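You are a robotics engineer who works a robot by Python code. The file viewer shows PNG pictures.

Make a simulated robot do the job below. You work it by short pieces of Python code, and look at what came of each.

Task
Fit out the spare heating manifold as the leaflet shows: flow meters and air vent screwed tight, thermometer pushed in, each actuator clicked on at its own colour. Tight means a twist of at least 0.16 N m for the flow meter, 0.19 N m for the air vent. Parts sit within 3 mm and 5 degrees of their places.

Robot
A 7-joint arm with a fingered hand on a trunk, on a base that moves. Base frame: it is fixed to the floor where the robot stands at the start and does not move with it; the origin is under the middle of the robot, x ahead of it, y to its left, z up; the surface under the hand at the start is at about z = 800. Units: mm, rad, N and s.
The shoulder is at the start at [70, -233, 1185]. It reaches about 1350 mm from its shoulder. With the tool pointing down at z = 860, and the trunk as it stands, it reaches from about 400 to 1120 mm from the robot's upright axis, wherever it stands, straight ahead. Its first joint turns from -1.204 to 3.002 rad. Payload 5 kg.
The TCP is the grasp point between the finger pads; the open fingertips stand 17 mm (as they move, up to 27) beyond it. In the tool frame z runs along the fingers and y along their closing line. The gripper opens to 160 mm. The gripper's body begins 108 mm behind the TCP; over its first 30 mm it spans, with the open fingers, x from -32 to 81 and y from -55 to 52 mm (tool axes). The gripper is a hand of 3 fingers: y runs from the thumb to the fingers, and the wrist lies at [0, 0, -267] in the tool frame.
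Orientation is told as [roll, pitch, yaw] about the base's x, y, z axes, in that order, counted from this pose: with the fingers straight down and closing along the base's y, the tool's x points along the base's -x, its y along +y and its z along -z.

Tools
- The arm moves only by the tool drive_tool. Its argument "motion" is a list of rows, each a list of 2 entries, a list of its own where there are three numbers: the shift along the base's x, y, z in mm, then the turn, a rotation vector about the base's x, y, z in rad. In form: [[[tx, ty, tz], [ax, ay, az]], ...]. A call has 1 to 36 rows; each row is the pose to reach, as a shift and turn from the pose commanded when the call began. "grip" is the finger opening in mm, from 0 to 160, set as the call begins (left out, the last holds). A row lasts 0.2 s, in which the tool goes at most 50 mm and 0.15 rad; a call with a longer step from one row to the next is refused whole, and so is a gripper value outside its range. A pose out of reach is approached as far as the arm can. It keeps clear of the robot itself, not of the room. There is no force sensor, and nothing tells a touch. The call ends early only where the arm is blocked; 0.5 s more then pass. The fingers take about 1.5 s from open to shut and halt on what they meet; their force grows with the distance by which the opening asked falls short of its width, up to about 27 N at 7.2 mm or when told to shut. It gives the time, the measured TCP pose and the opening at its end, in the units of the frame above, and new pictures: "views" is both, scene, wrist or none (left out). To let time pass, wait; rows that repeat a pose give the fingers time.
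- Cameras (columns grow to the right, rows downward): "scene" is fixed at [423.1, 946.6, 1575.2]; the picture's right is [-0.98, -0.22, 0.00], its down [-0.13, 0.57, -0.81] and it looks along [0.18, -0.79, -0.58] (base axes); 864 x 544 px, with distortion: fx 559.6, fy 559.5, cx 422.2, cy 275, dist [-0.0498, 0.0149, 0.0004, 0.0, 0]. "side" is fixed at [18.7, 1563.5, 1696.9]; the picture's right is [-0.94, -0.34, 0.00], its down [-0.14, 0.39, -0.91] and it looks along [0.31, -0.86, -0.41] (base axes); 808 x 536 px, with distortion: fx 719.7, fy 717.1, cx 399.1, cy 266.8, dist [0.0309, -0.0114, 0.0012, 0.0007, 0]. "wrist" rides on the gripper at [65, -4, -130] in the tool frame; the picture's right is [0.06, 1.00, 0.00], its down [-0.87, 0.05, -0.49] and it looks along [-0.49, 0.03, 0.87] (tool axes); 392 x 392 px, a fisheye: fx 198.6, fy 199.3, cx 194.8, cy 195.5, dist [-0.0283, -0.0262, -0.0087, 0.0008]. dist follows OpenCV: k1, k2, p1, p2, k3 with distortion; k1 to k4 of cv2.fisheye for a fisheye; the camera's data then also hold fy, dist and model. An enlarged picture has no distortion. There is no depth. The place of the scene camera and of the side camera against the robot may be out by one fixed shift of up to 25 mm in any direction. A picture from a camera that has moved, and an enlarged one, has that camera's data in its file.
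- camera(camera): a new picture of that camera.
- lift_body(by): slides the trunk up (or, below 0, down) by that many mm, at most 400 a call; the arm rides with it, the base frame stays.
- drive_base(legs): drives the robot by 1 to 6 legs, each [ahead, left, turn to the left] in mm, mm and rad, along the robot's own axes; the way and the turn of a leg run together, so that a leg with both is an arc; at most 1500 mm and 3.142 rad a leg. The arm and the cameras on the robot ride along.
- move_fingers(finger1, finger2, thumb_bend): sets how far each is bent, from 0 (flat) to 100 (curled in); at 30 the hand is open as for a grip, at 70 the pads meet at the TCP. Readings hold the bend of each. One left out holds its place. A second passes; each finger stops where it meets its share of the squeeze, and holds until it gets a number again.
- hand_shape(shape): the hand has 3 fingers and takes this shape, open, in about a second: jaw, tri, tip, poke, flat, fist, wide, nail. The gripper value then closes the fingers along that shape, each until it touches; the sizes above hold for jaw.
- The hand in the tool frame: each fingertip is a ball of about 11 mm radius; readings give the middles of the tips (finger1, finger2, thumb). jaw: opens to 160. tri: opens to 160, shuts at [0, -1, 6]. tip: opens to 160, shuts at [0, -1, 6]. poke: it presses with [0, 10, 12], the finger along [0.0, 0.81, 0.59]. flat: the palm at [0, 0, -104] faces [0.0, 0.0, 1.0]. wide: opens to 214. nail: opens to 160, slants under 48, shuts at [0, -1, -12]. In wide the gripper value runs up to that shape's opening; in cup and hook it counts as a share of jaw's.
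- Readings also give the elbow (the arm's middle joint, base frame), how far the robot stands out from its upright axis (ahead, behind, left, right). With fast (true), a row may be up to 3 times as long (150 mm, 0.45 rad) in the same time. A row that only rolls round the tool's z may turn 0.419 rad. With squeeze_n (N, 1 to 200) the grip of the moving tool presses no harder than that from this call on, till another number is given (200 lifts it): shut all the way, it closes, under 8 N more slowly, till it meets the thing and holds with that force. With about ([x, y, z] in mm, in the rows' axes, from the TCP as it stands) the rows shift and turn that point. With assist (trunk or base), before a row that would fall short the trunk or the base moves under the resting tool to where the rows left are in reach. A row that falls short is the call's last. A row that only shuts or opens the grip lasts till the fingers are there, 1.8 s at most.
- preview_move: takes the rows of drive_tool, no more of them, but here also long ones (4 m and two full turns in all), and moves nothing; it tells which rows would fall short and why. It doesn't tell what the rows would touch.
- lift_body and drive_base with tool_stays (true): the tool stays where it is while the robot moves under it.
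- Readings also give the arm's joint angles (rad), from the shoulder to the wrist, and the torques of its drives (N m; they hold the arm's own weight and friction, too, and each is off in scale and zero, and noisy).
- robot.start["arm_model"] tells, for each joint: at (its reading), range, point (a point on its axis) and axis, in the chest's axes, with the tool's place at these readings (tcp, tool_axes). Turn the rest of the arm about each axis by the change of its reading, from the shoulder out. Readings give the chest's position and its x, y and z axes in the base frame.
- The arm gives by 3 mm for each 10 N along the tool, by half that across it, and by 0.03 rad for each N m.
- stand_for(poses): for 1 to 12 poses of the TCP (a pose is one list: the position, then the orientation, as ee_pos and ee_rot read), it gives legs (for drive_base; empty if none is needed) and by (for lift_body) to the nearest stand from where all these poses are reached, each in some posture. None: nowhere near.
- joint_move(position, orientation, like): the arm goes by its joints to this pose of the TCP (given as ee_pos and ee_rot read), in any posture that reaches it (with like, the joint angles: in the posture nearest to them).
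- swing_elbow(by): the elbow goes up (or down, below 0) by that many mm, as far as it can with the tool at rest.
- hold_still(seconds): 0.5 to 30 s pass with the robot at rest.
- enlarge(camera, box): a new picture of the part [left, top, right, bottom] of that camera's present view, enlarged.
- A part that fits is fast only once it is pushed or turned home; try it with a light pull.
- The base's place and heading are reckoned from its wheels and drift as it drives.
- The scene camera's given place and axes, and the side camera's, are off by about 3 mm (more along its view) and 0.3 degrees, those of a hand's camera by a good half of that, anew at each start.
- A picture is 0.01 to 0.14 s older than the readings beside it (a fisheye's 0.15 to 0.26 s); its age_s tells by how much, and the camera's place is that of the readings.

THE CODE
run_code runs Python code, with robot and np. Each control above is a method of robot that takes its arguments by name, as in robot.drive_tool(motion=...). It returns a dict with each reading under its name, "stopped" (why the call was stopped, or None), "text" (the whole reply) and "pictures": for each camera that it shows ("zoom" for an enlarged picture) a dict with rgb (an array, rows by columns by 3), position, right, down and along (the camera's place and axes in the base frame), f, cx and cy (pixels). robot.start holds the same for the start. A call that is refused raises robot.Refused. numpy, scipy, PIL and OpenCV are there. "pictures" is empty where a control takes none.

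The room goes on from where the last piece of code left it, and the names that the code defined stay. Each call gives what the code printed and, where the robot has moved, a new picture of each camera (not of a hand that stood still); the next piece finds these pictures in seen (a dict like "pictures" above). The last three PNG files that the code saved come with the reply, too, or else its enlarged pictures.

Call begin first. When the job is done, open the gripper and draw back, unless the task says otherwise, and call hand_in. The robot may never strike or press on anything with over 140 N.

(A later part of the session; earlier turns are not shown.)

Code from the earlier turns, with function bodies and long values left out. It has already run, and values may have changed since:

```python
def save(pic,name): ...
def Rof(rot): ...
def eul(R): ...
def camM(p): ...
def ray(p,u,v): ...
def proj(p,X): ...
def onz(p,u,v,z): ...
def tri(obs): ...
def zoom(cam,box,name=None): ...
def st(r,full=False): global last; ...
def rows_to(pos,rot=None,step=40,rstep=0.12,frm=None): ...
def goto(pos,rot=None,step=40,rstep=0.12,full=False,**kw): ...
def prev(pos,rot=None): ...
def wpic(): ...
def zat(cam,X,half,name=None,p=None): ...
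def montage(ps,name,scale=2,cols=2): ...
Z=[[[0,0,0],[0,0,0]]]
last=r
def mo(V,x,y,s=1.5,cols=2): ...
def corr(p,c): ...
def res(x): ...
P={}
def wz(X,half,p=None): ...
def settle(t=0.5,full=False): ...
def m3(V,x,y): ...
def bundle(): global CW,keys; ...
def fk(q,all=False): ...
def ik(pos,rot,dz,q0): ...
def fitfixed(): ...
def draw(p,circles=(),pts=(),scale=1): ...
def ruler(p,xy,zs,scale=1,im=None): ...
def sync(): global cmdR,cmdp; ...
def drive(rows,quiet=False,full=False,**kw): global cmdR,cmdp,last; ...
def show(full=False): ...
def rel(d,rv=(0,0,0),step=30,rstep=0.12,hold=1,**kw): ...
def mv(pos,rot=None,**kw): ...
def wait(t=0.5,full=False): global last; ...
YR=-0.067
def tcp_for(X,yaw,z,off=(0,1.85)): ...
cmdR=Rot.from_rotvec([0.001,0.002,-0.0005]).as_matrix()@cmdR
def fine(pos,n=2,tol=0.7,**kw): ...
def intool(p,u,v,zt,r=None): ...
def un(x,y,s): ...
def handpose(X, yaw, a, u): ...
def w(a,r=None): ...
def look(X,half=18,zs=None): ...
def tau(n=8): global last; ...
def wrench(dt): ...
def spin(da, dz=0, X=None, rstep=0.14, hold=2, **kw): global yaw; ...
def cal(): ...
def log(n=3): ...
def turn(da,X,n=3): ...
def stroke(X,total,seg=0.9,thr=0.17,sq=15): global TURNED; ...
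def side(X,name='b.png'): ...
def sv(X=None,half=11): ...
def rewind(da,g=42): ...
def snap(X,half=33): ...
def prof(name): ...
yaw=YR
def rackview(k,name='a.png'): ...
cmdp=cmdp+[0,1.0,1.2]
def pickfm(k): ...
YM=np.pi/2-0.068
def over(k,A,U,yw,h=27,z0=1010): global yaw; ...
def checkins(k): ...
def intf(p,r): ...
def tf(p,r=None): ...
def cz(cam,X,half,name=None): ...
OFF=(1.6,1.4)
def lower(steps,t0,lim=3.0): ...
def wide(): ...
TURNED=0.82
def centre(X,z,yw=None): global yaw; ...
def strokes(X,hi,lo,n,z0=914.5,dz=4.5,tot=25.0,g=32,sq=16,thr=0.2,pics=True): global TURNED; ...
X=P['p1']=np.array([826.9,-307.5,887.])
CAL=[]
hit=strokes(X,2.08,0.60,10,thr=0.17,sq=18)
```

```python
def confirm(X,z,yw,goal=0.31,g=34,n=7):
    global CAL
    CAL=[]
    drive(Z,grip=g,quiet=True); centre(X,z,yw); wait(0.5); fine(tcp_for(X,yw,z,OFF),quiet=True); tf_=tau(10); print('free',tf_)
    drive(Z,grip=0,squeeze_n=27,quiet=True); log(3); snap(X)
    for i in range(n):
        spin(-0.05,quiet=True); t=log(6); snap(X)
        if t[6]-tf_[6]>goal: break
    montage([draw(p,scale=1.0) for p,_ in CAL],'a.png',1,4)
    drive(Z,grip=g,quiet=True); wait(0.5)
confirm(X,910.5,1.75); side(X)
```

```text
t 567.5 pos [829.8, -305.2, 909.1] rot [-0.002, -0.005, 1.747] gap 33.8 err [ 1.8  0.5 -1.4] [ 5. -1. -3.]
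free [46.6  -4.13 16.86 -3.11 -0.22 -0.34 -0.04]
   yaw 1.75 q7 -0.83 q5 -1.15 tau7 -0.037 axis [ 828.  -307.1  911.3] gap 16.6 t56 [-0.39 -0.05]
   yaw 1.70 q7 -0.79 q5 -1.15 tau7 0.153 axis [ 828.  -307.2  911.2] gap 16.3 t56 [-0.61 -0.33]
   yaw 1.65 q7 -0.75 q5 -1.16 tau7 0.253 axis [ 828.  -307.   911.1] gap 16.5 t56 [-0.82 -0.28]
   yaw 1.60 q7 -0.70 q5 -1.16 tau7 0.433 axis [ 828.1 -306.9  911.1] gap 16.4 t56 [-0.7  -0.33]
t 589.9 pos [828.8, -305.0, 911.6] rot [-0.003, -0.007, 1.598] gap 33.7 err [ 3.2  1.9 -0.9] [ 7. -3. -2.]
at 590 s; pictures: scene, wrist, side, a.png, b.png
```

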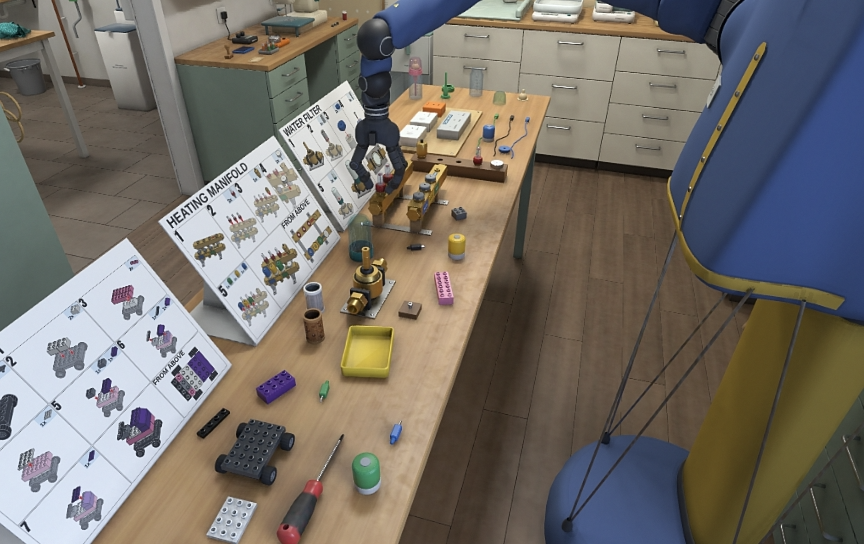

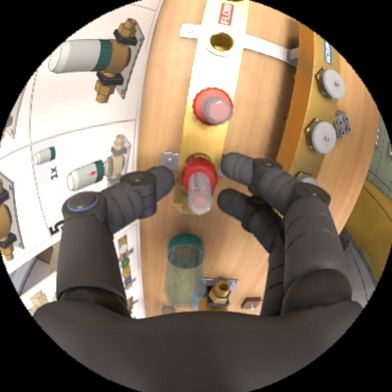

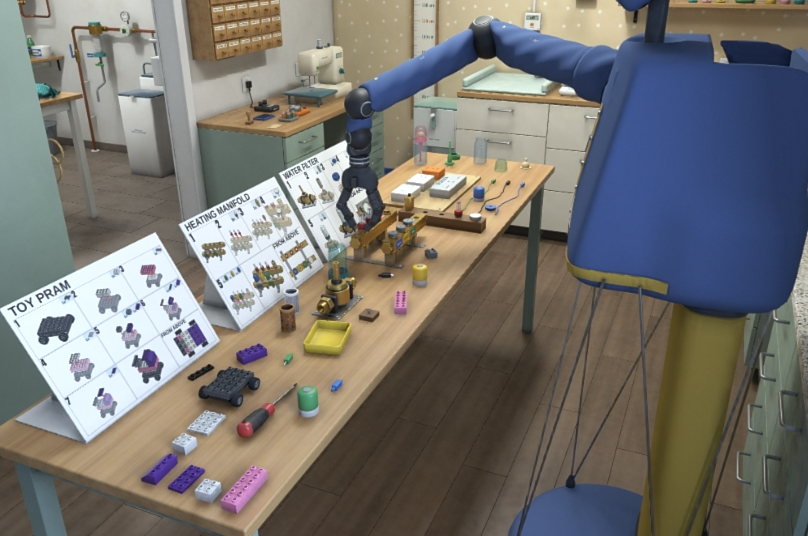

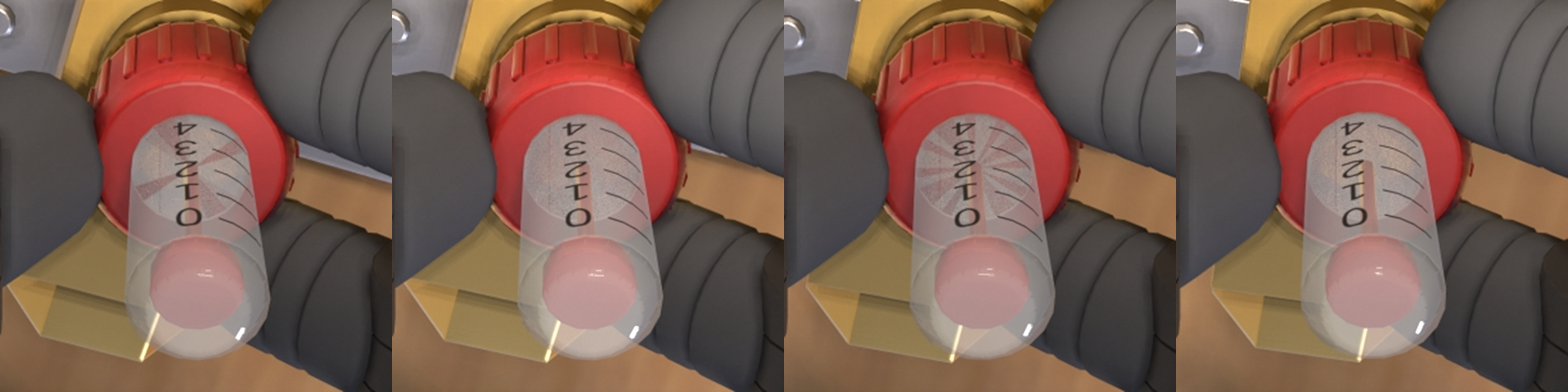

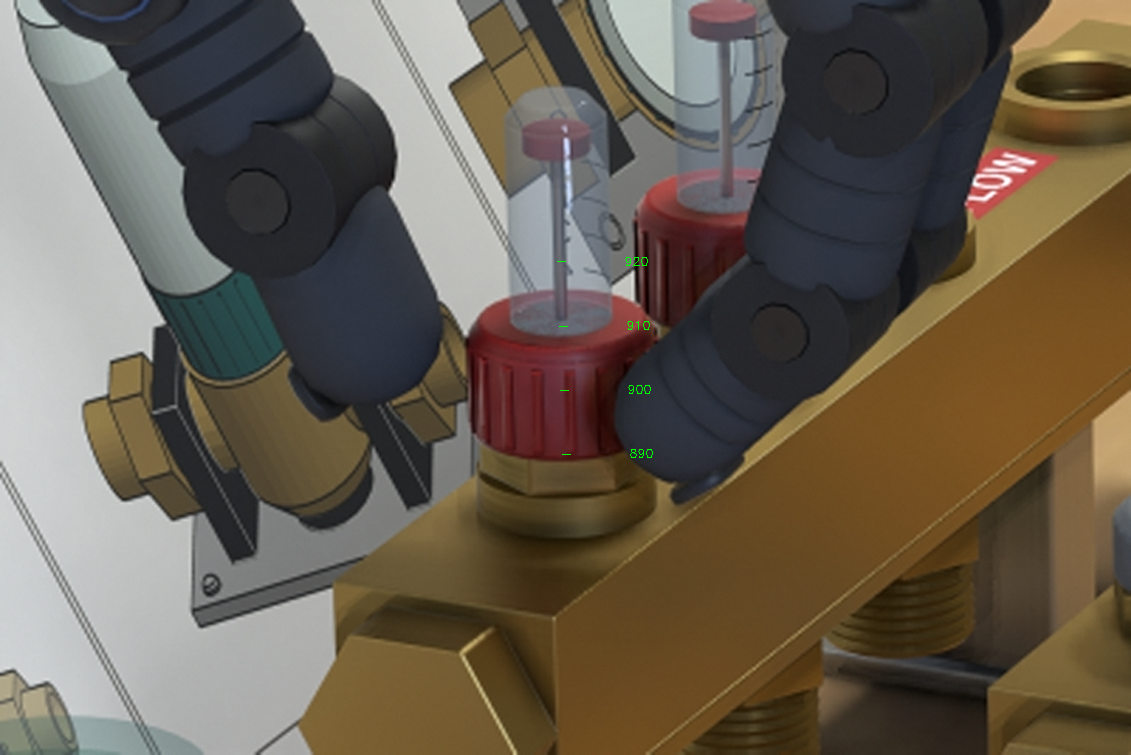

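```python
rel([0,0,50],step=12,quiet=True); rel([0,0,30],step=25)
def lift(by):
    global last,cmdp
    last=robot.lift_body(by=by); print(last['stopped'],last['chest position']); wait(0.8); sync()
lift(70)
P['f3'][:2]+=[-0.3,-0.5]
T=tcp_for(P['f3'],YR,925,OFF)
mv([T[0],T[1],1010],[0,0,YR],step=35); yaw=YR
mv(T,step=20); wait(1.0); cmdp=np.array(last['ee_pos']); fine(T); wait(0.8,full=True)
pw=rackview('f3')
```

```text
t 592.2 pos [827.9, -304.1, 989.8] rot [-0.003, -0.007, 1.598] gap 33.7 err [ 2.3  2.8 -2.7] [ 7. -3. -2.]
None [6.9, -5.6, 1429.6]
t 594.4 pos [828.1, -305.3, 1059.9] rot [-0.002, -0.007, 1.598] gap 33.7 err [ 2.5  1.6 67.4] [ 7. -2. -2.]
t 597.8 pos [619.1, -644.6, 1010.1] rot [0.005, 0.005, -0.069] gap 33.7 err [0.4 1.9 0.1] [ 5.  5. -2.]
t 599.4 pos [618.1, -646.2, 923.9] rot [0.001, 0.003, -0.067] gap 33.7 err [-0.6  0.3 -1.1] [ 1.  3. -0.]
t 600.4 pos [618.4, -646.3, 923.8] rot [0.001, 0.003, -0.067] gap 33.7 err [-0.3  0.2 -1.2] [ 1.  3. -0.]
t 601.1 pos [619.8, -646.5, 926.5] rot [0.001, 0.003, -0.067] gap 33.7 err [1.1 0.  1.6] [ 1.  3. -0.]
t 601.8 pos [617.8, -646.3, 926.2] rot [0.001, 0.003, -0.067] gap 33.7 err [0.2 0.3 2.7] [ 1.  3. -0.]
t 602.6 pos [617.9, -646.3, 926.2] rot [0.001, 0.003, -0.067] gap 33.7 err [0.3 0.3 2.7] [ 1.  3. -0.]
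   q [1.686, 1.325, -2.054, 1.745, -1.201, -0.037, 0.475] tau [25.66, -4.47, 16.16, 0.22, -0.19, -0.28, -0.01] 
   tips [[15.7, 27.2, 6.5], [-14.1, 28.6, 5.4], [-0.9, -28.7, 5.1]]
at 603 s; pictures: scene, wrist, side, a.png
```

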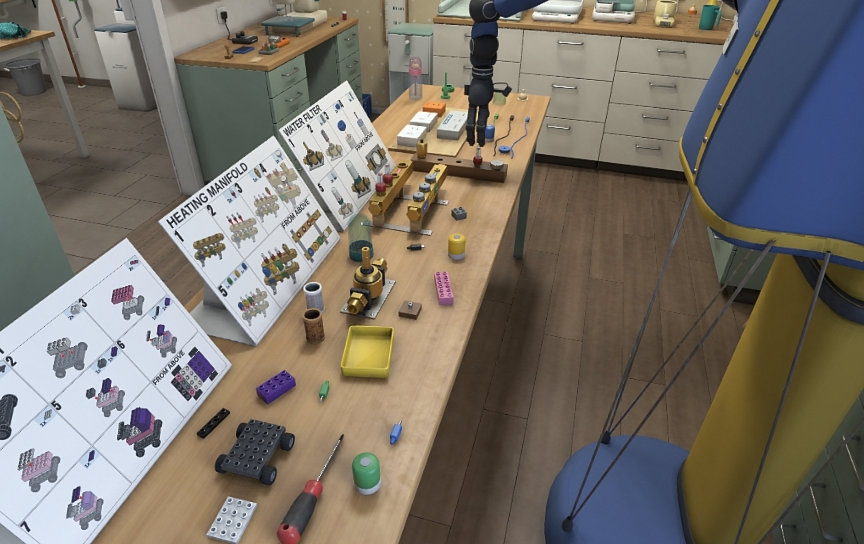

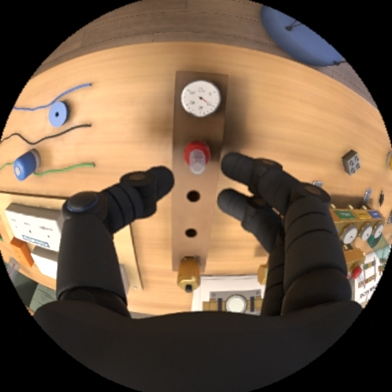

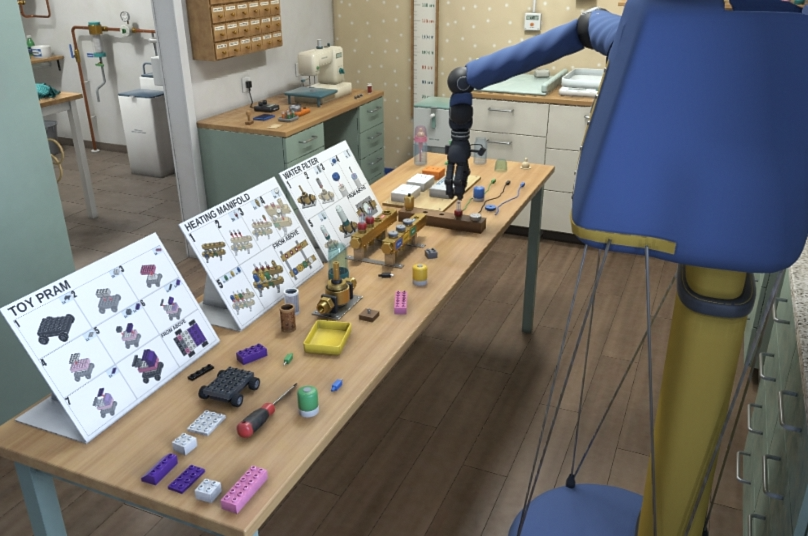

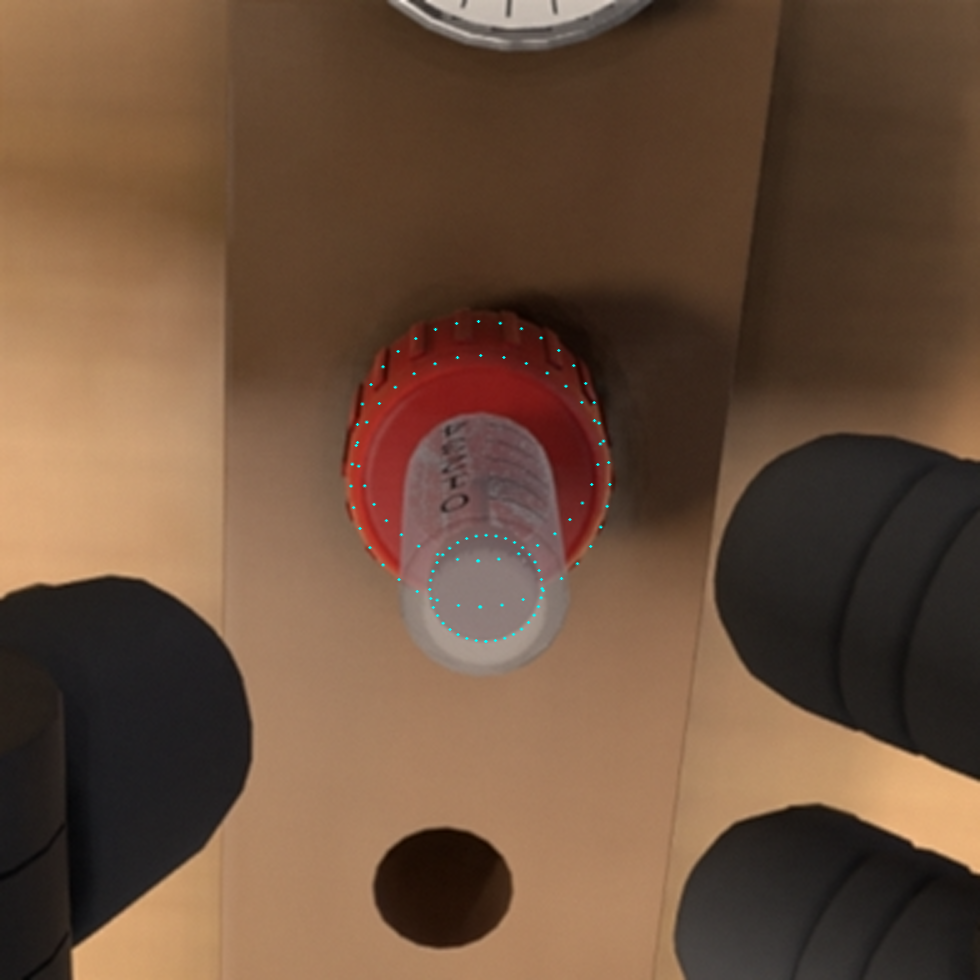

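```python
cmdp=cmdp+[0.3,0.2,1.5]; P['f3'][:2]+=[-0.3,-0.2]
pw=pickfm('f3')
```

```text
t 604.0 pos [616.6, -645.5, 874.0] rot [0.001, 0.003, -0.067] gap 40.1 err [-1.8  1.2  1. ] [ 1.  3. -0.]
t 604.9 pos [618.5, -645.5, 861.7] rot [0.003, 0.003, -0.067] gap 40.1 err [0.1 1.2 0.7] [ 3.  3. -0.]
t 605.4 pos [618.5, -645.5, 861.6] rot [0.001, 0.003, -0.067] gap 40.1 err [0.1 1.2 0.6] [ 1.  3. -0.]
t 606.1 pos [618.1, -646.0, 861.3] rot [0.001, 0.003, -0.067] gap 40.1 err [-0.2  1.9  0.8] [ 1.  3. -0.]
t 606.8 pos [619.1, -646.7, 860.6] rot [0.001, 0.003, -0.067] gap 40.1 err [0.6 1.8 0.4] [ 1.  3. -0.]
t 607.3 pos [619.2, -646.7, 860.6] rot [0.001, 0.003, -0.067] gap 40.1 err [0.7 1.8 0.4] [ 1.  3. -0.]
t 608.8 pos [619.2, -646.7, 860.6] rot [0.001, 0.003, -0.067] gap 16.9 err [0.7 1.8 0.4] [ 1.  3. -0.]
t 609.3 pos [619.2, -646.8, 860.4] rot [0.001, 0.003, -0.067] gap 16.9 err [0.7 1.7 0.2] [ 1.  3. -0.]
   q [1.574, 1.285, -2.063, 1.686, -1.086, -0.054, 0.454] tau [26.7, -1.42, 16.57, 2.55, -0.32, -0.27, 0.08] 
   tips [[15.5, 20.5, 5.9], [-15.2, 14.8, 5.9], [-0.2, -20.4, 3.7]]
t 611.4 pos [618.6, -648.6, 889.6] rot [0.001, 0.003, -0.067] gap 17.0 err [ 0.1 -0.1 -0.6] [ 1.  3. -0.]
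t 613.0 pos [618.9, -648.2, 959.2] rot [0.003, 0.003, -0.067] gap 16.5 err [ 0.4  0.3 -1. ] [ 3.  3. -0.]
t 613.8 pos [618.7, -648.2, 959.1] rot [0.001, 0.003, -0.067] gap 16.5 err [ 0.2  0.3 -1.1] [ 1.  3. -0.]
   q [1.703, 1.344, -1.995, 1.759, -1.276, -0.028, 0.471] tau [24.87, -4.48, 17.62, 0.95, -0.32, -0.23, 0.0] 
   tips [[15.5, 20.5, 5.9], [-15.2, 14.8, 5.9], [0.3, -20.0, 4.6]]
at 614 s; pictures: scene, wrist, side, b.png, a.png
```

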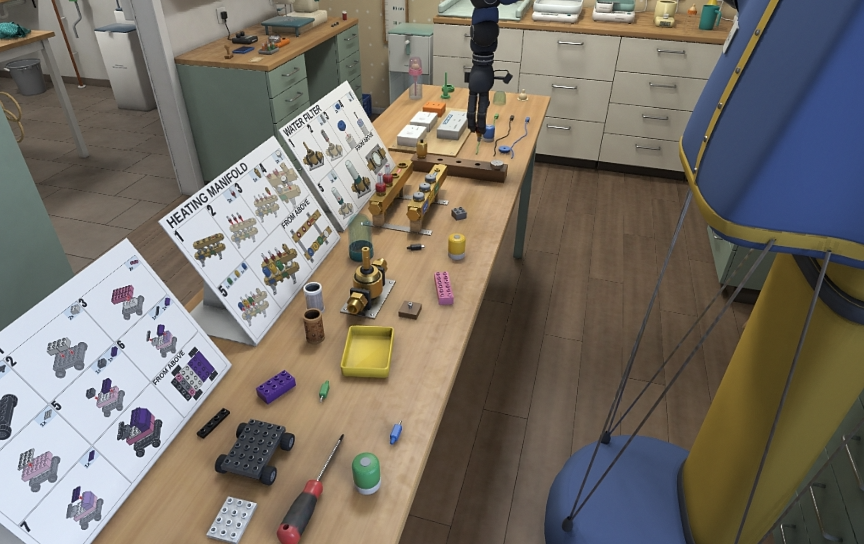

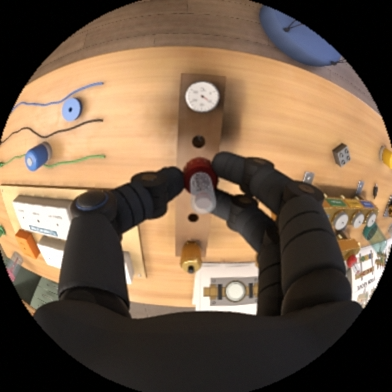

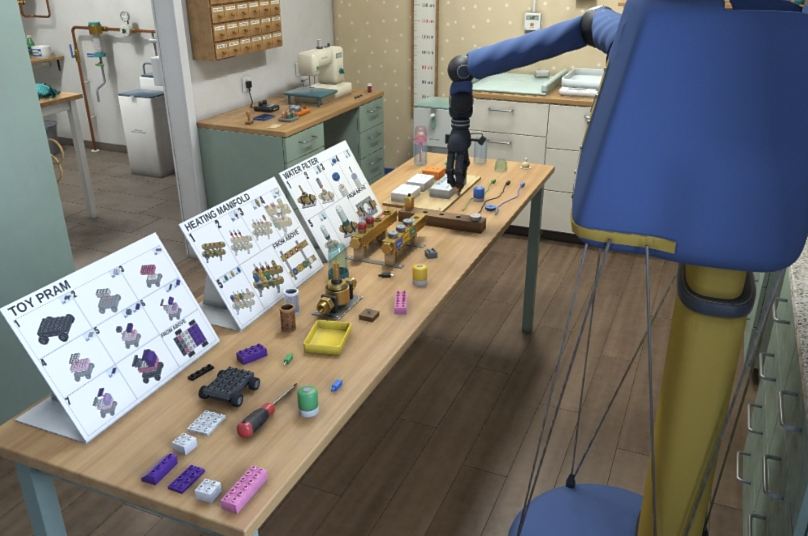

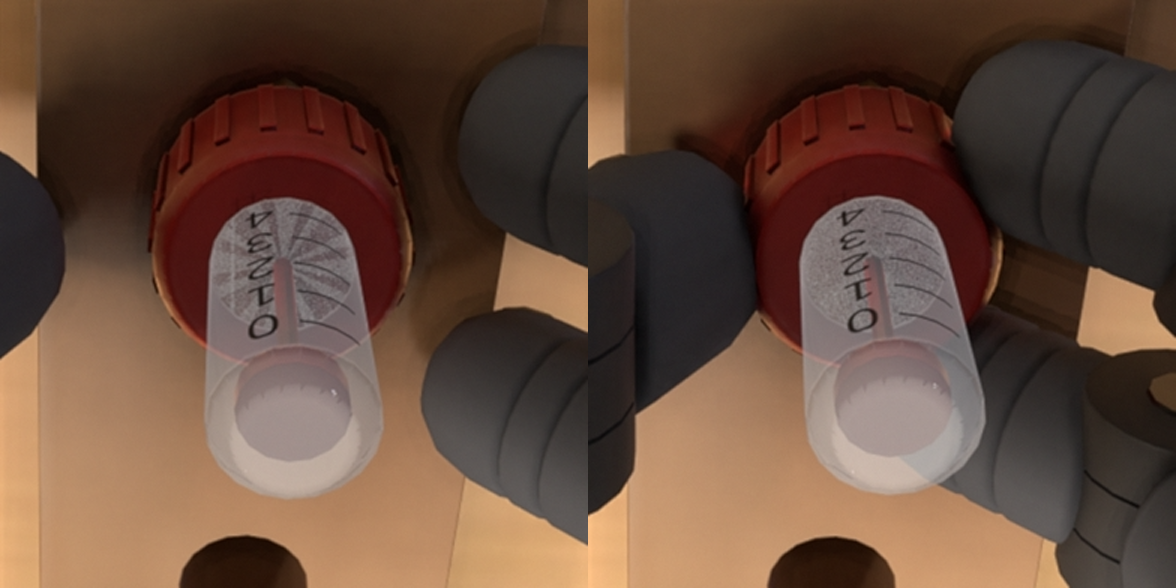

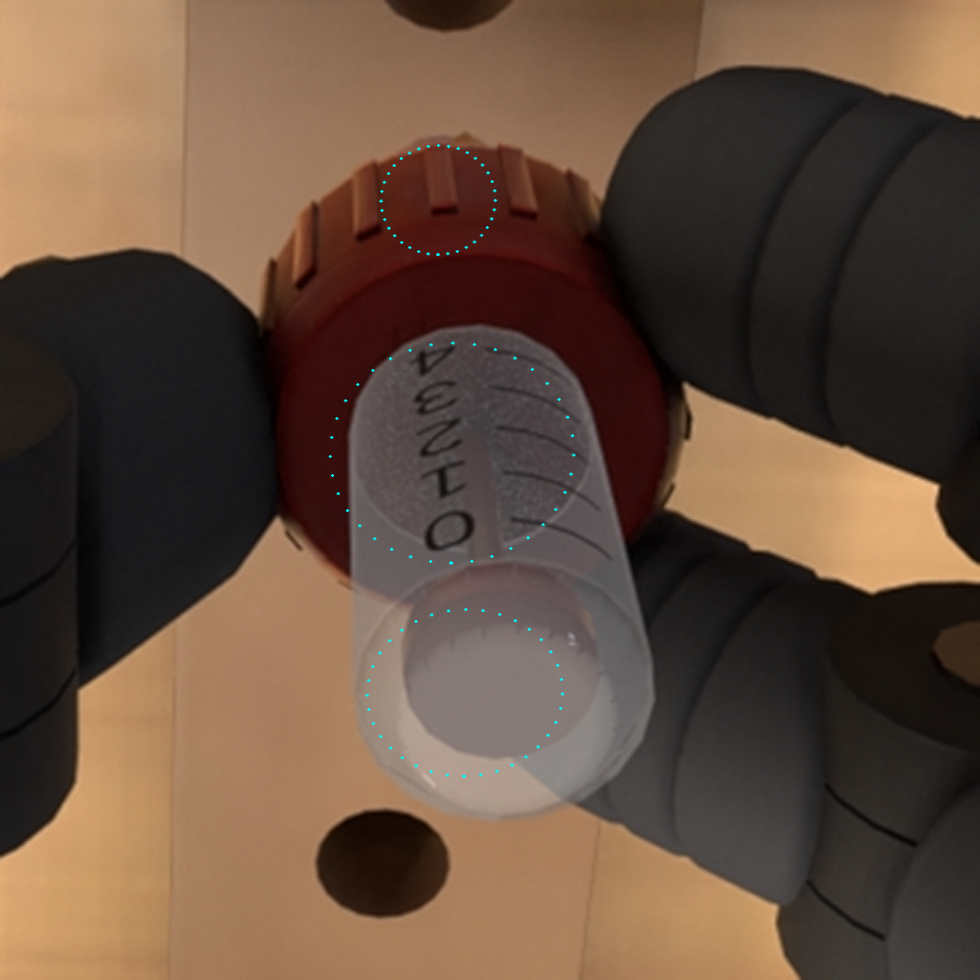

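```python
A=np.array([3.0,2.1,26]);U=np.array([0,-0.024,1.])
T,E,pa=over('p3',A,U,YM)
mv(T,step=10); wait(1.0); fine(T); wait(1.0,full=True); print(w(A))
checkins('p3')
def wins(k,r1=9,r2=13):
    pw=cz('wrist',P[k]+[0,0,10],36)
    return draw(pw,[(P[k],r1),(P[k],r2),(w(A+U*20),4.5),(w(A-U*26),7.5)],scale=2)
montage([draw(pa,[(P['p3'],9),(P['p3'],13)],scale=2),wins('p3')],'a.png',1)
```

```text
t 620.5 pos [824.1, -412.1, 976.3] rot [0.022, 0.003, 1.5] gap 15.6 err [ 1.7  2.4 -1.6] [-3. -2. -3.]
t 621.8 pos [822.6, -414.5, 941.8] rot [0.022, 0.003, 1.5] gap 15.6 err [ 0.2 -0.   1.9] [-3. -2. -3.]
t 622.8 pos [822.7, -414.5, 942.0] rot [0.022, 0.003, 1.5] gap 15.6 err [ 0.3 -0.   2.1] [-3. -2. -3.]
t 623.5 pos [822.5, -413.6, 938.2] rot [0.022, 0.003, 1.5] gap 15.6 err [0.3 0.9 0.1] [-3. -2. -3.]
t 624.3 pos [821.2, -413.3, 939.9] rot [0.022, 0.003, 1.5] gap 15.6 err [-0.9  2.   0.2] [-3. -2. -3.]
t 625.3 pos [821.2, -413.6, 940.0] rot [0.022, 0.003, 1.5] gap 15.6 err [-0.9  1.7  0.3] [-3. -2. -3.]
   q [1.651, 0.798, -2.042, 1.491, -1.178, 0.096, -0.803] tau [46.17, -2.26, 16.45, -1.66, -0.3, -0.38, 0.15] 
   tips [[15.5, 20.5, 5.9], [-14.4, 14.6, 6.6], [0.3, -20.0, 4.6]]
[ 818.32 -416.48  914.06]
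at 625 s; pictures: scene, wrist, side, b.png, c.png, a.png
```

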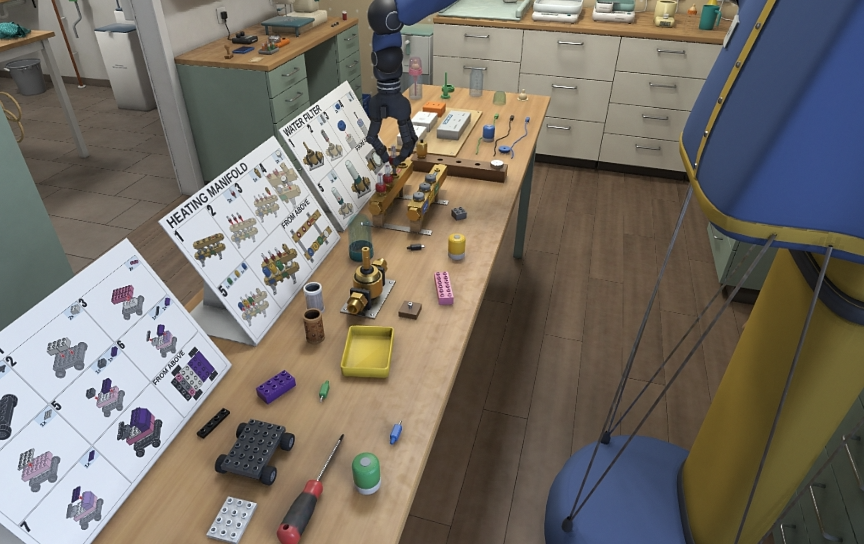

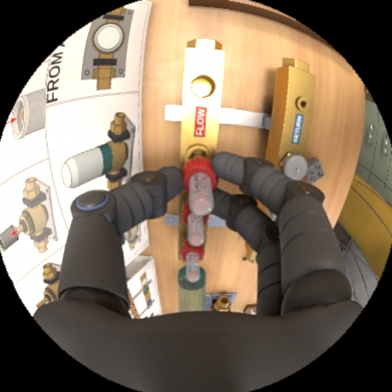

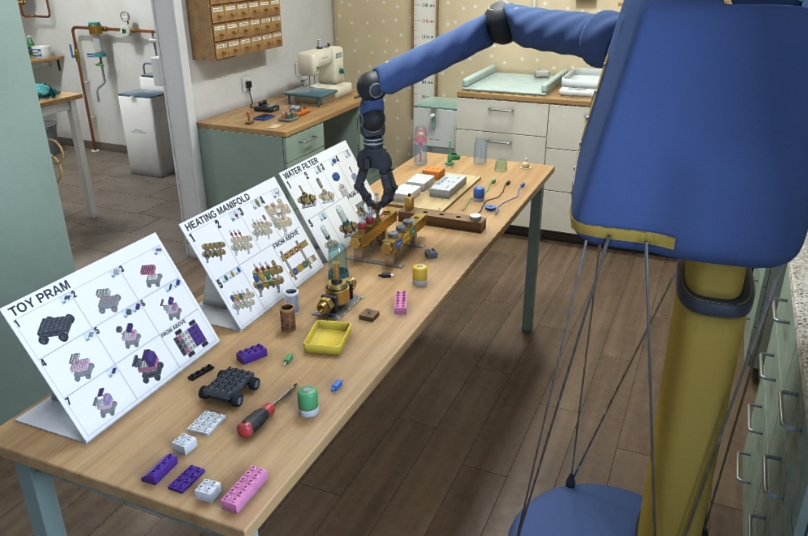

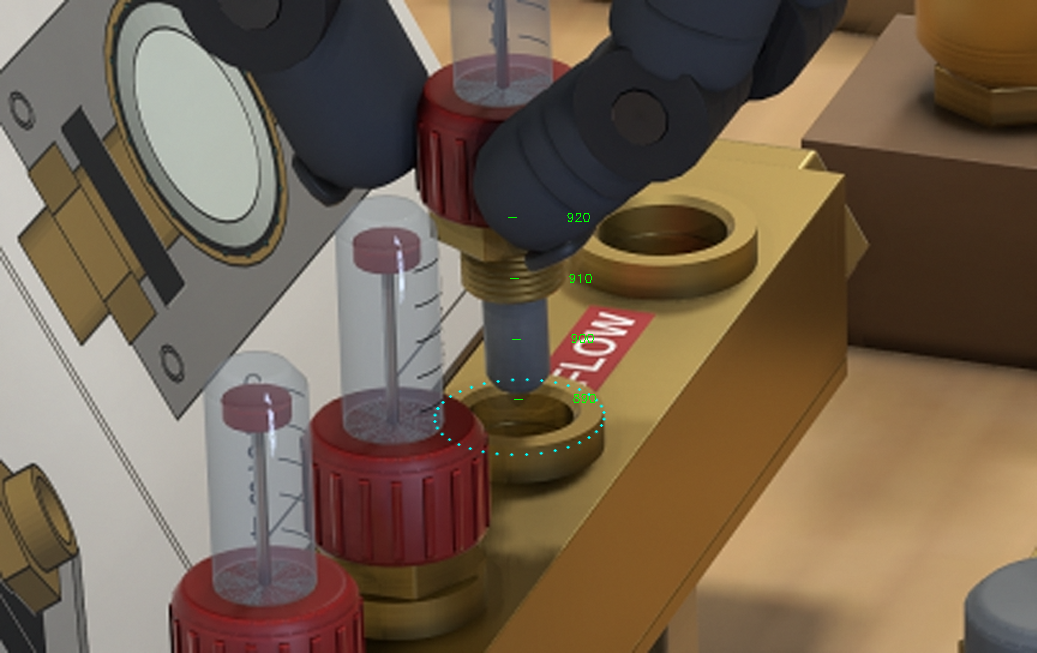

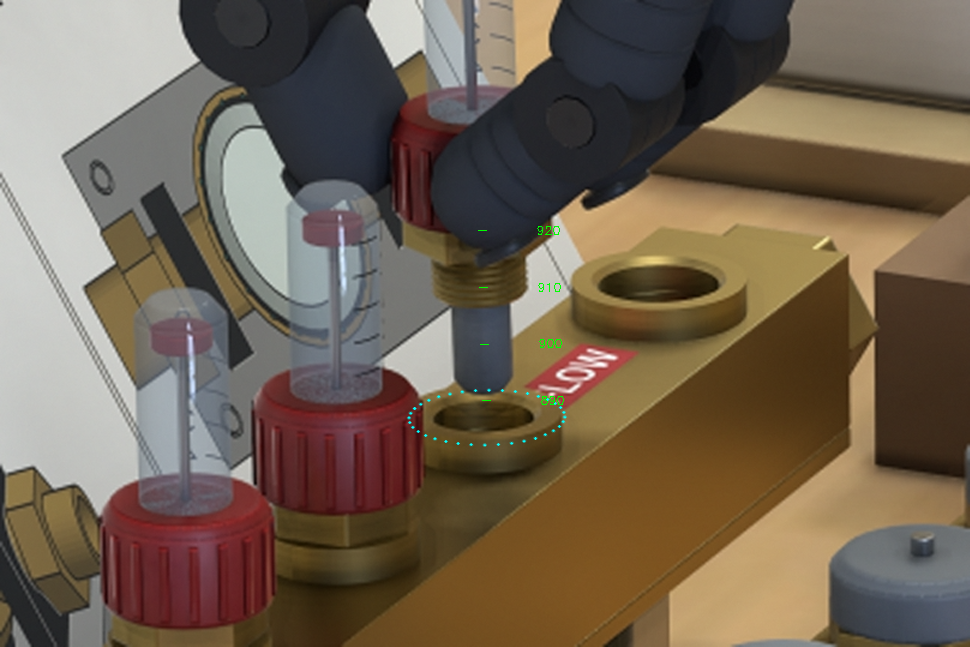

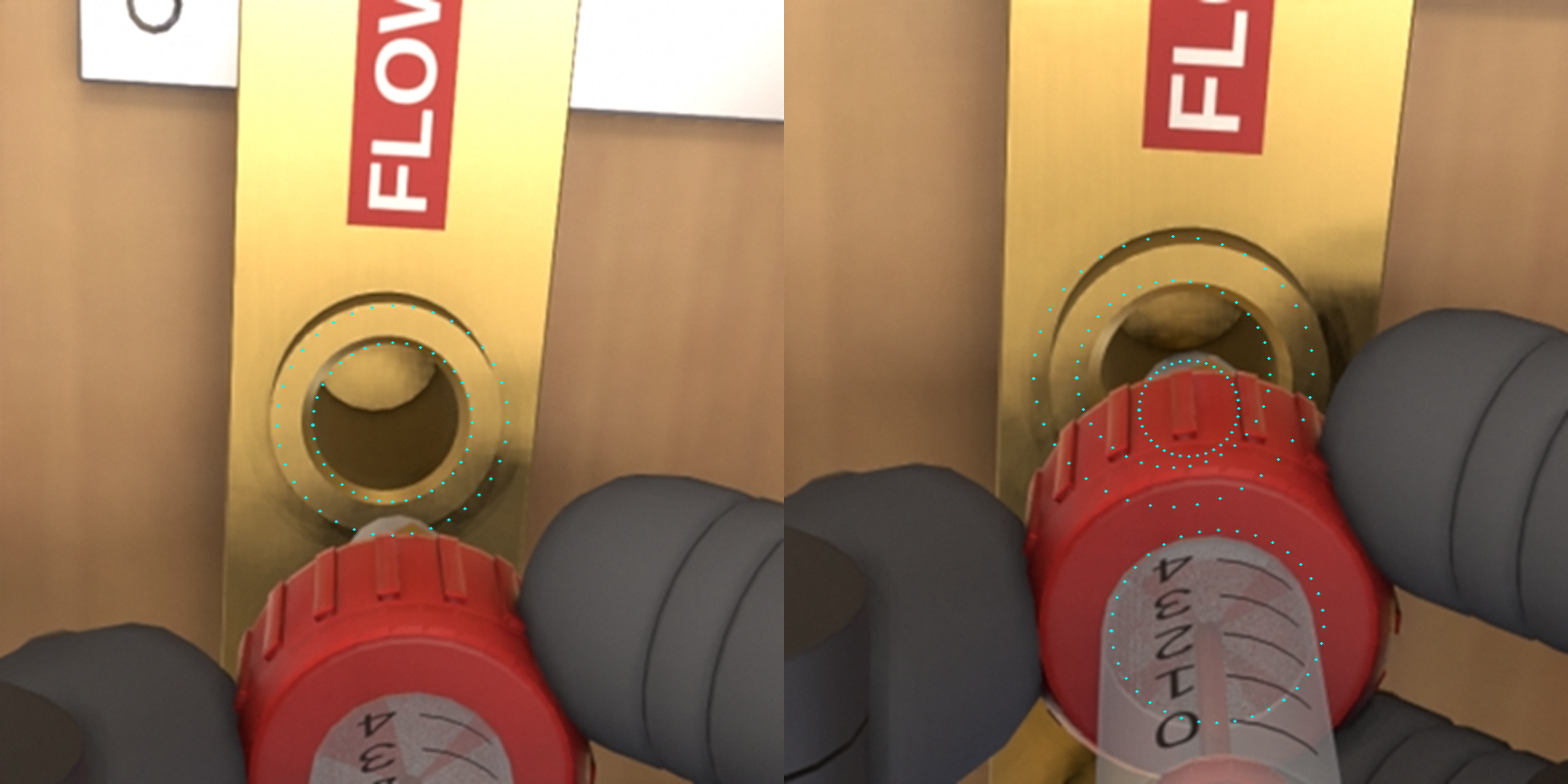

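```python
t0=tau(5)
lower([19,2,2,2,1.5,1.5,1.5],t0)
X=P['p3']
pw,ps=look(X)
```

```text
[821.5, -414.9, 922.2] cmd z 920.7 F [ 0.09  0.13 -0.16]
[822.6, -414.9, 918.8] cmd z 918.7 F [-0.06  0.23  0.05]
[821.5, -415.0, 917.4] cmd z 916.7 F [-0.2   0.22  0.47]
[821.3, -416.0, 914.5] cmd z 914.7 F [1.88 0.96 2.41]
[821.6, -416.1, 914.3] cmd z 913.2 F [-0.71  1.41  3.12]
at 641 s; pictures: scene, wrist, side, a.png, b.png
```

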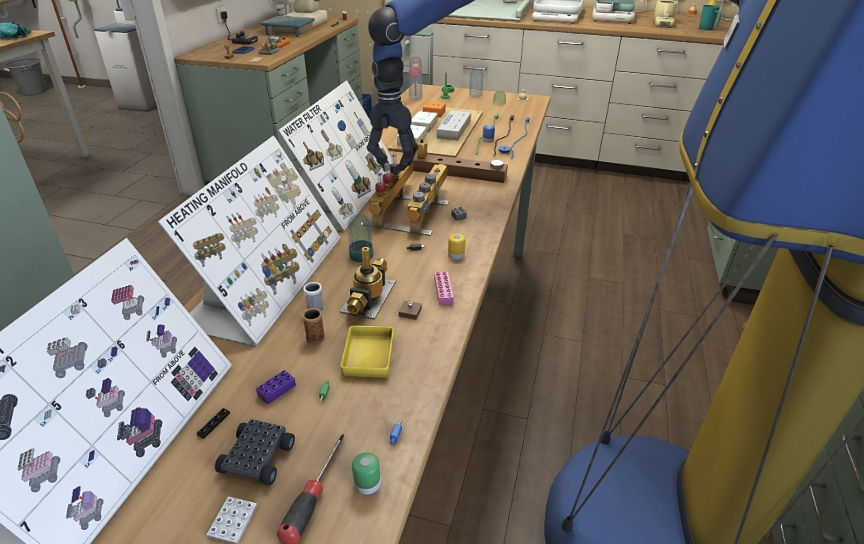

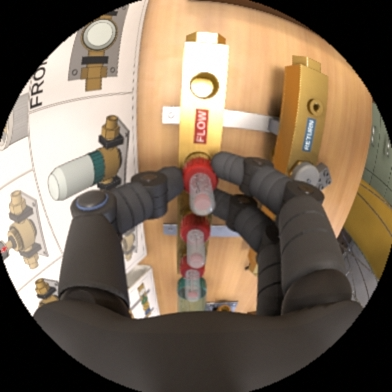

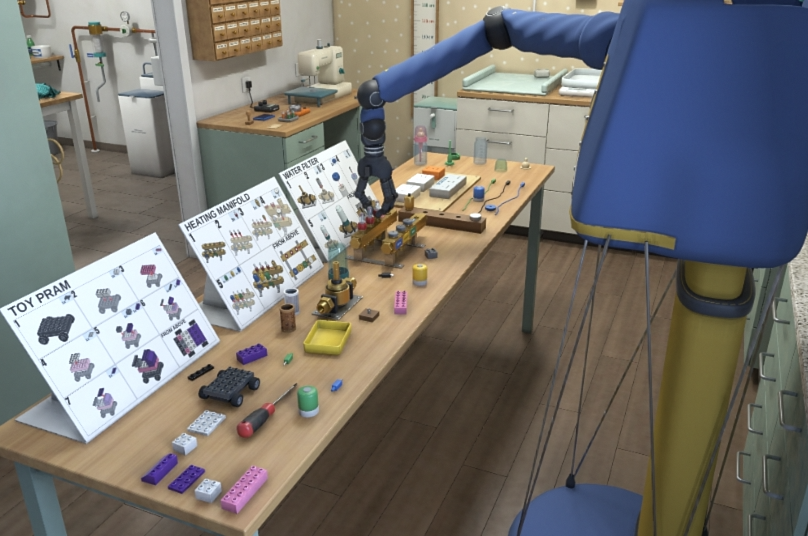

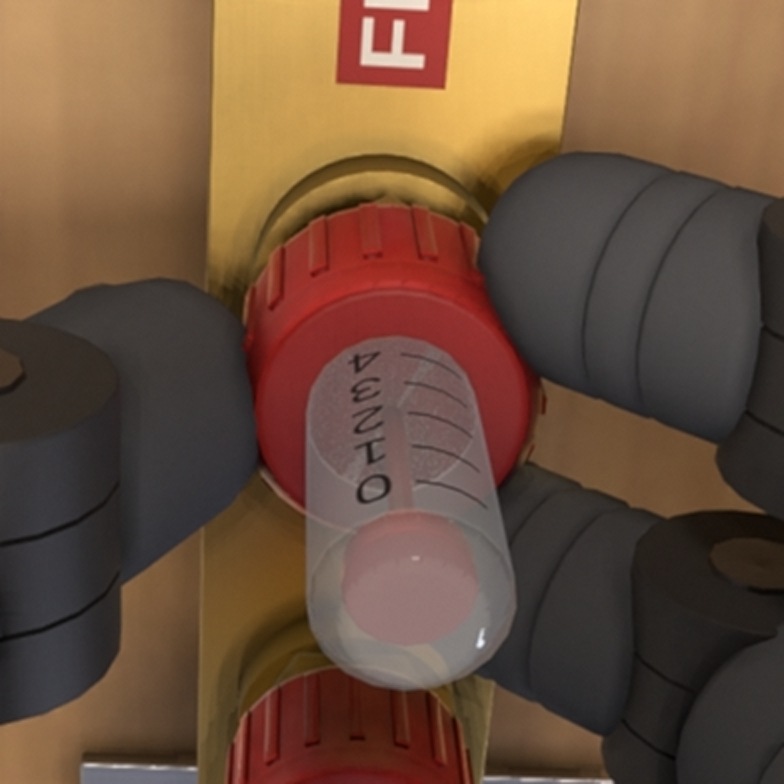

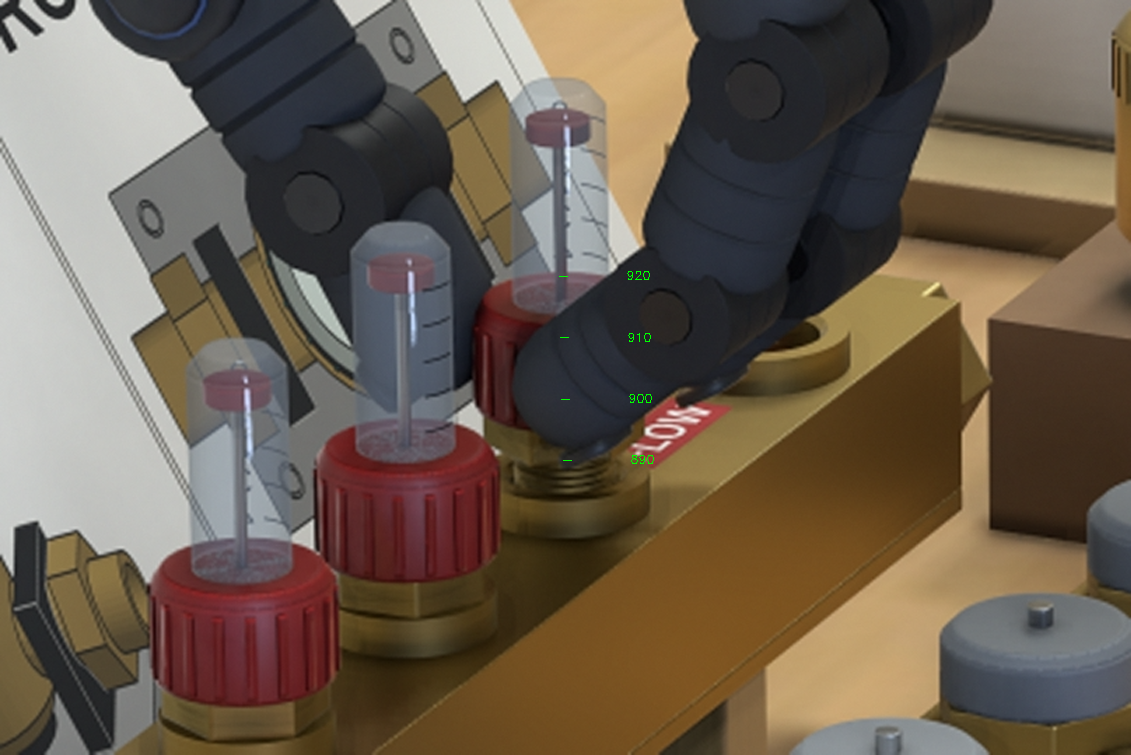

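```python
OFF=(3.0,2.6); spin(-0.5,-0.1); log(2); TURNED=0.5
OFF=(1.8,1.6); CAL=[]
def wide(): CAL.append((cz('wrist',w([-18,0,-10]),70),last))
drive(Z,grip=32,quiet=True)
X=P['p3']=np.array([819.3,-417.6,887.]); cmdp=cmdp+[0,0.8,0.6]
centre(X,914.5); wait(0.5); log(1); wide()
centre(X,914.5,2.1); wait(0.5); log(1); wide()
centre(X,914.5,2.35); wait(0.5); log(1); wide()
montage([draw(p,[([*X[:2],916],7.5)],scale=1.3) for p,_ in CAL],'a.png',1,3); side(X)
```

```text
t 642.2 pos [822.5, -417.0, 914.5] rot [0.022, -0.001, 1.003] gap 16.3 err [-0.6 -0.   1.4] [-0. -2.  0.]
   yaw 1.00 q7 -0.35 q5 -1.19 tau7 0.035 axis [ 818.7 -418.1  914.6] gap 16.3 t56 [-0.46 -0.41]
t 645.5 pos [821.8, -417.7, 915.6] rot [-0.001, 0.001, 1.003] gap 32.3 err [ 0.2 -0.8  1.1] [-1. -0.  0.]
   yaw 1.00 q7 -0.34 q5 -1.19 tau7 0.120 axis [ 819.5 -418.1  915.5] gap 32.3 t56 [-0.24 -0.25]
t 649.0 pos [821.2, -416.7, 914.0] rot [-0.001, -0.001, 2.095] gap 32.3 err [ 1.4 -1.5 -0.5] [ 1. -0. -5.]
   yaw 2.10 q7 -1.39 q5 -1.11 tau7 0.060 axis [ 820.7 -419.1  914. ] gap 32.3 t56 [-0.24 -0.35]
t 651.2 pos [818.8, -416.7, 915.7] rot [0.003, 0.002, 2.348] gap 32.3 err [-0.4 -1.5  1.2] [-4.  1. -2.]
   yaw 2.35 q7 -1.63 q5 -1.10 tau7 0.090 axis [ 818.9 -419.   915.7] gap 32.3 t56 [-0.26 -0.22]
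at 652 s; pictures: scene, wrist, side, a.png, b.png
```

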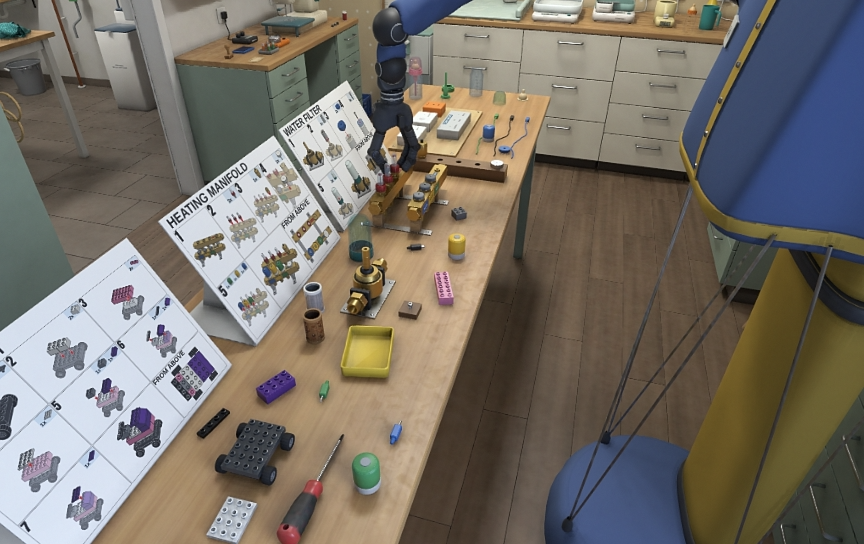

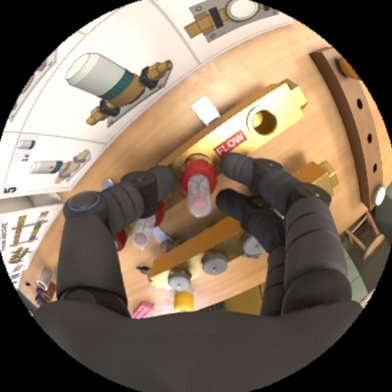

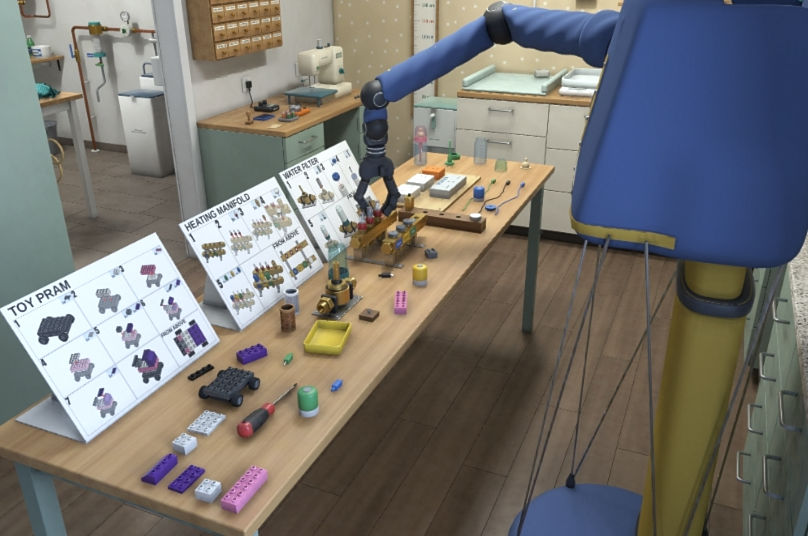

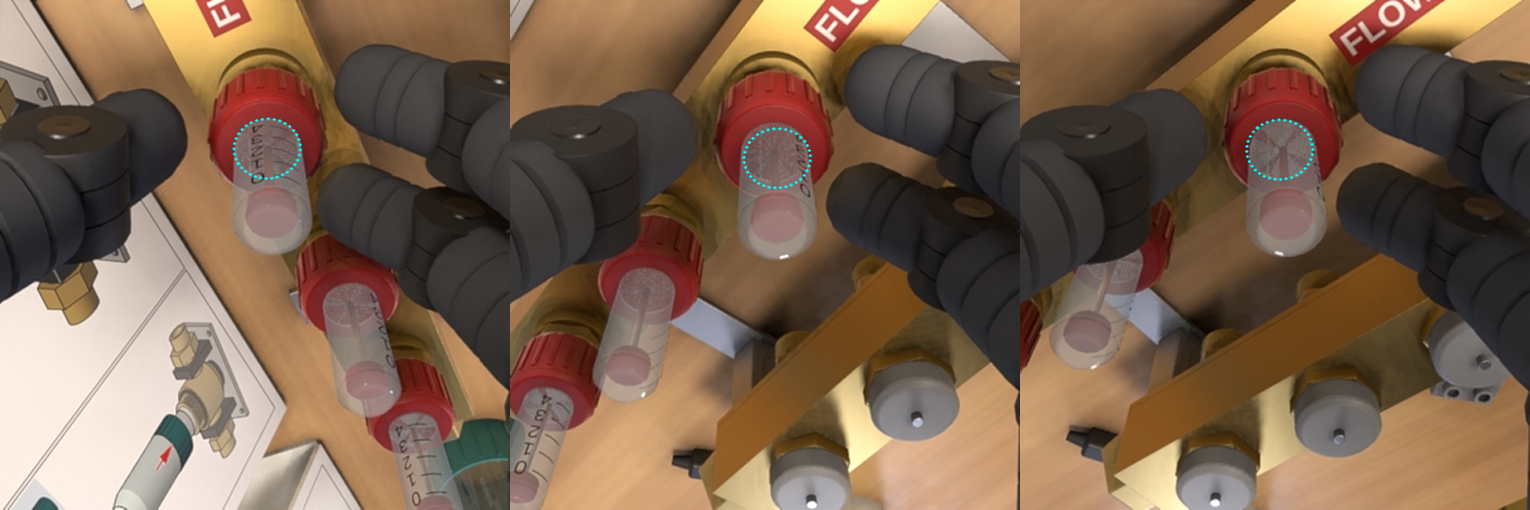

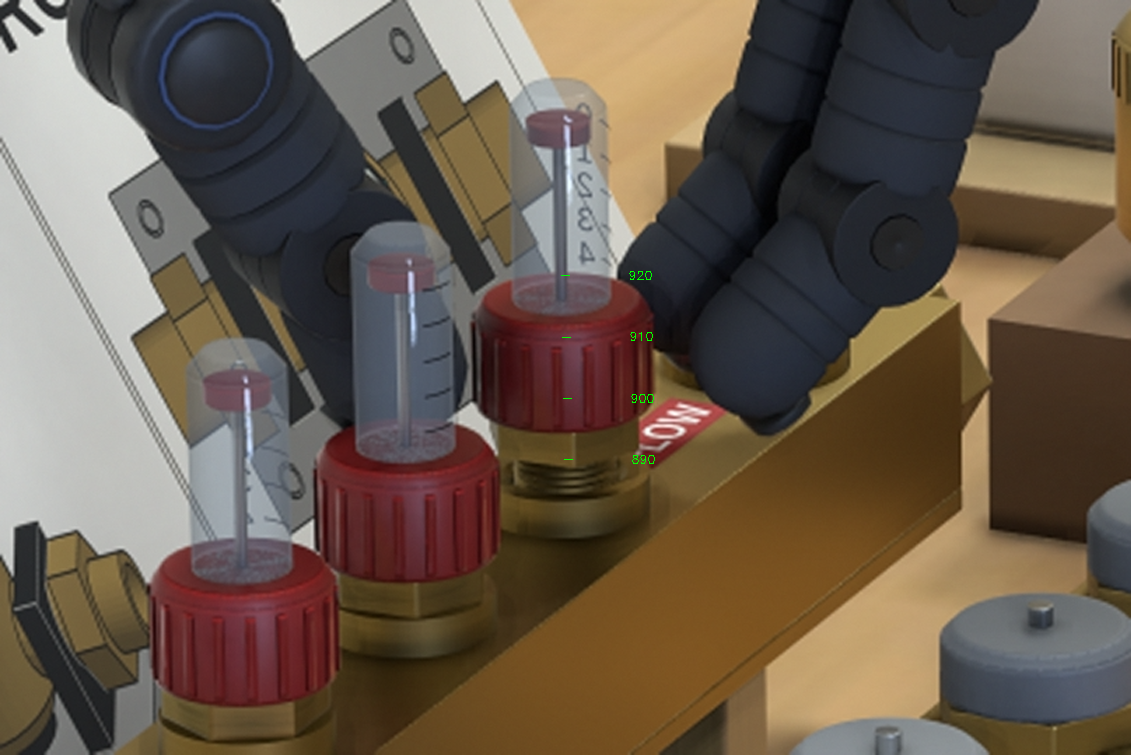

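```python
cmdp=cmdp+[0.3,-1.0,0.5]; CAL=[]
hit=strokes(X,2.33,0.98,10,z0=915,thr=0.17,sq=17)
montage([draw(p,scale=0.8) for p,_ in CAL],'a.png',1,5); side(X); print(hit,TURNED)
```

```text
1.9   yaw 0.98 q7 -0.34 q5 -1.23 tau7 0.035 axis [ 819.3 -417.   913.2] gap 17.1 t56 [-0.6   0.27]
3.2   yaw 0.98 q7 -0.34 q5 -1.25 tau7 -0.010 axis [ 818.  -417.4  912.7] gap 16.3 t56 [-0.52  0.02]
4.6   yaw 0.98 q7 -0.33 q5 -1.26 tau7 0.115 axis [ 819.  -417.4  914.3] gap 15.4 t56 [-1.21  0.59]
5.9   yaw 0.98 q7 -0.30 q5 -1.25 tau7 0.015 axis [ 819.8 -417.8  912.8] gap 14.1 t56 [-1.47 -0.08]
7.2   yaw 0.98 q7 -0.28 q5 -1.25 tau7 0.090 axis [ 819.3 -416.9  912.2] gap 16.5 t56 [-1.88  0.34]
8.6   yaw 0.98 q7 -0.30 q5 -1.26 tau7 -0.040 axis [ 820.  -417.7  913.1] gap 17.3 t56 [-1.81  0.21]
9.9   yaw 0.98 q7 -0.30 q5 -1.27 tau7 0.055 axis [ 819.3 -417.7  913.1] gap 17.4 t56 [-0.44  0.44]
11.3   yaw 0.98 q7 -0.30 q5 -1.26 tau7 0.065 axis [ 819.5 -417.9  911.6] gap 15.2 t56 [-0.67 -0.07]
12.6   yaw 0.98 q7 -0.29 q5 -1.27 tau7 0.050 axis [ 820.5 -417.2  911.5] gap 17.5 t56 [-0.66  0.1 ]
14.0   yaw 0.98 q7 -0.30 q5 -1.27 tau7 0.055 axis [ 819.4 -416.3  912.1] gap 14.1 t56 [-0.61 -0.6 ]
False 13.999999999999998
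at 739 s; pictures: scene, wrist, side, a.png, b.png
```

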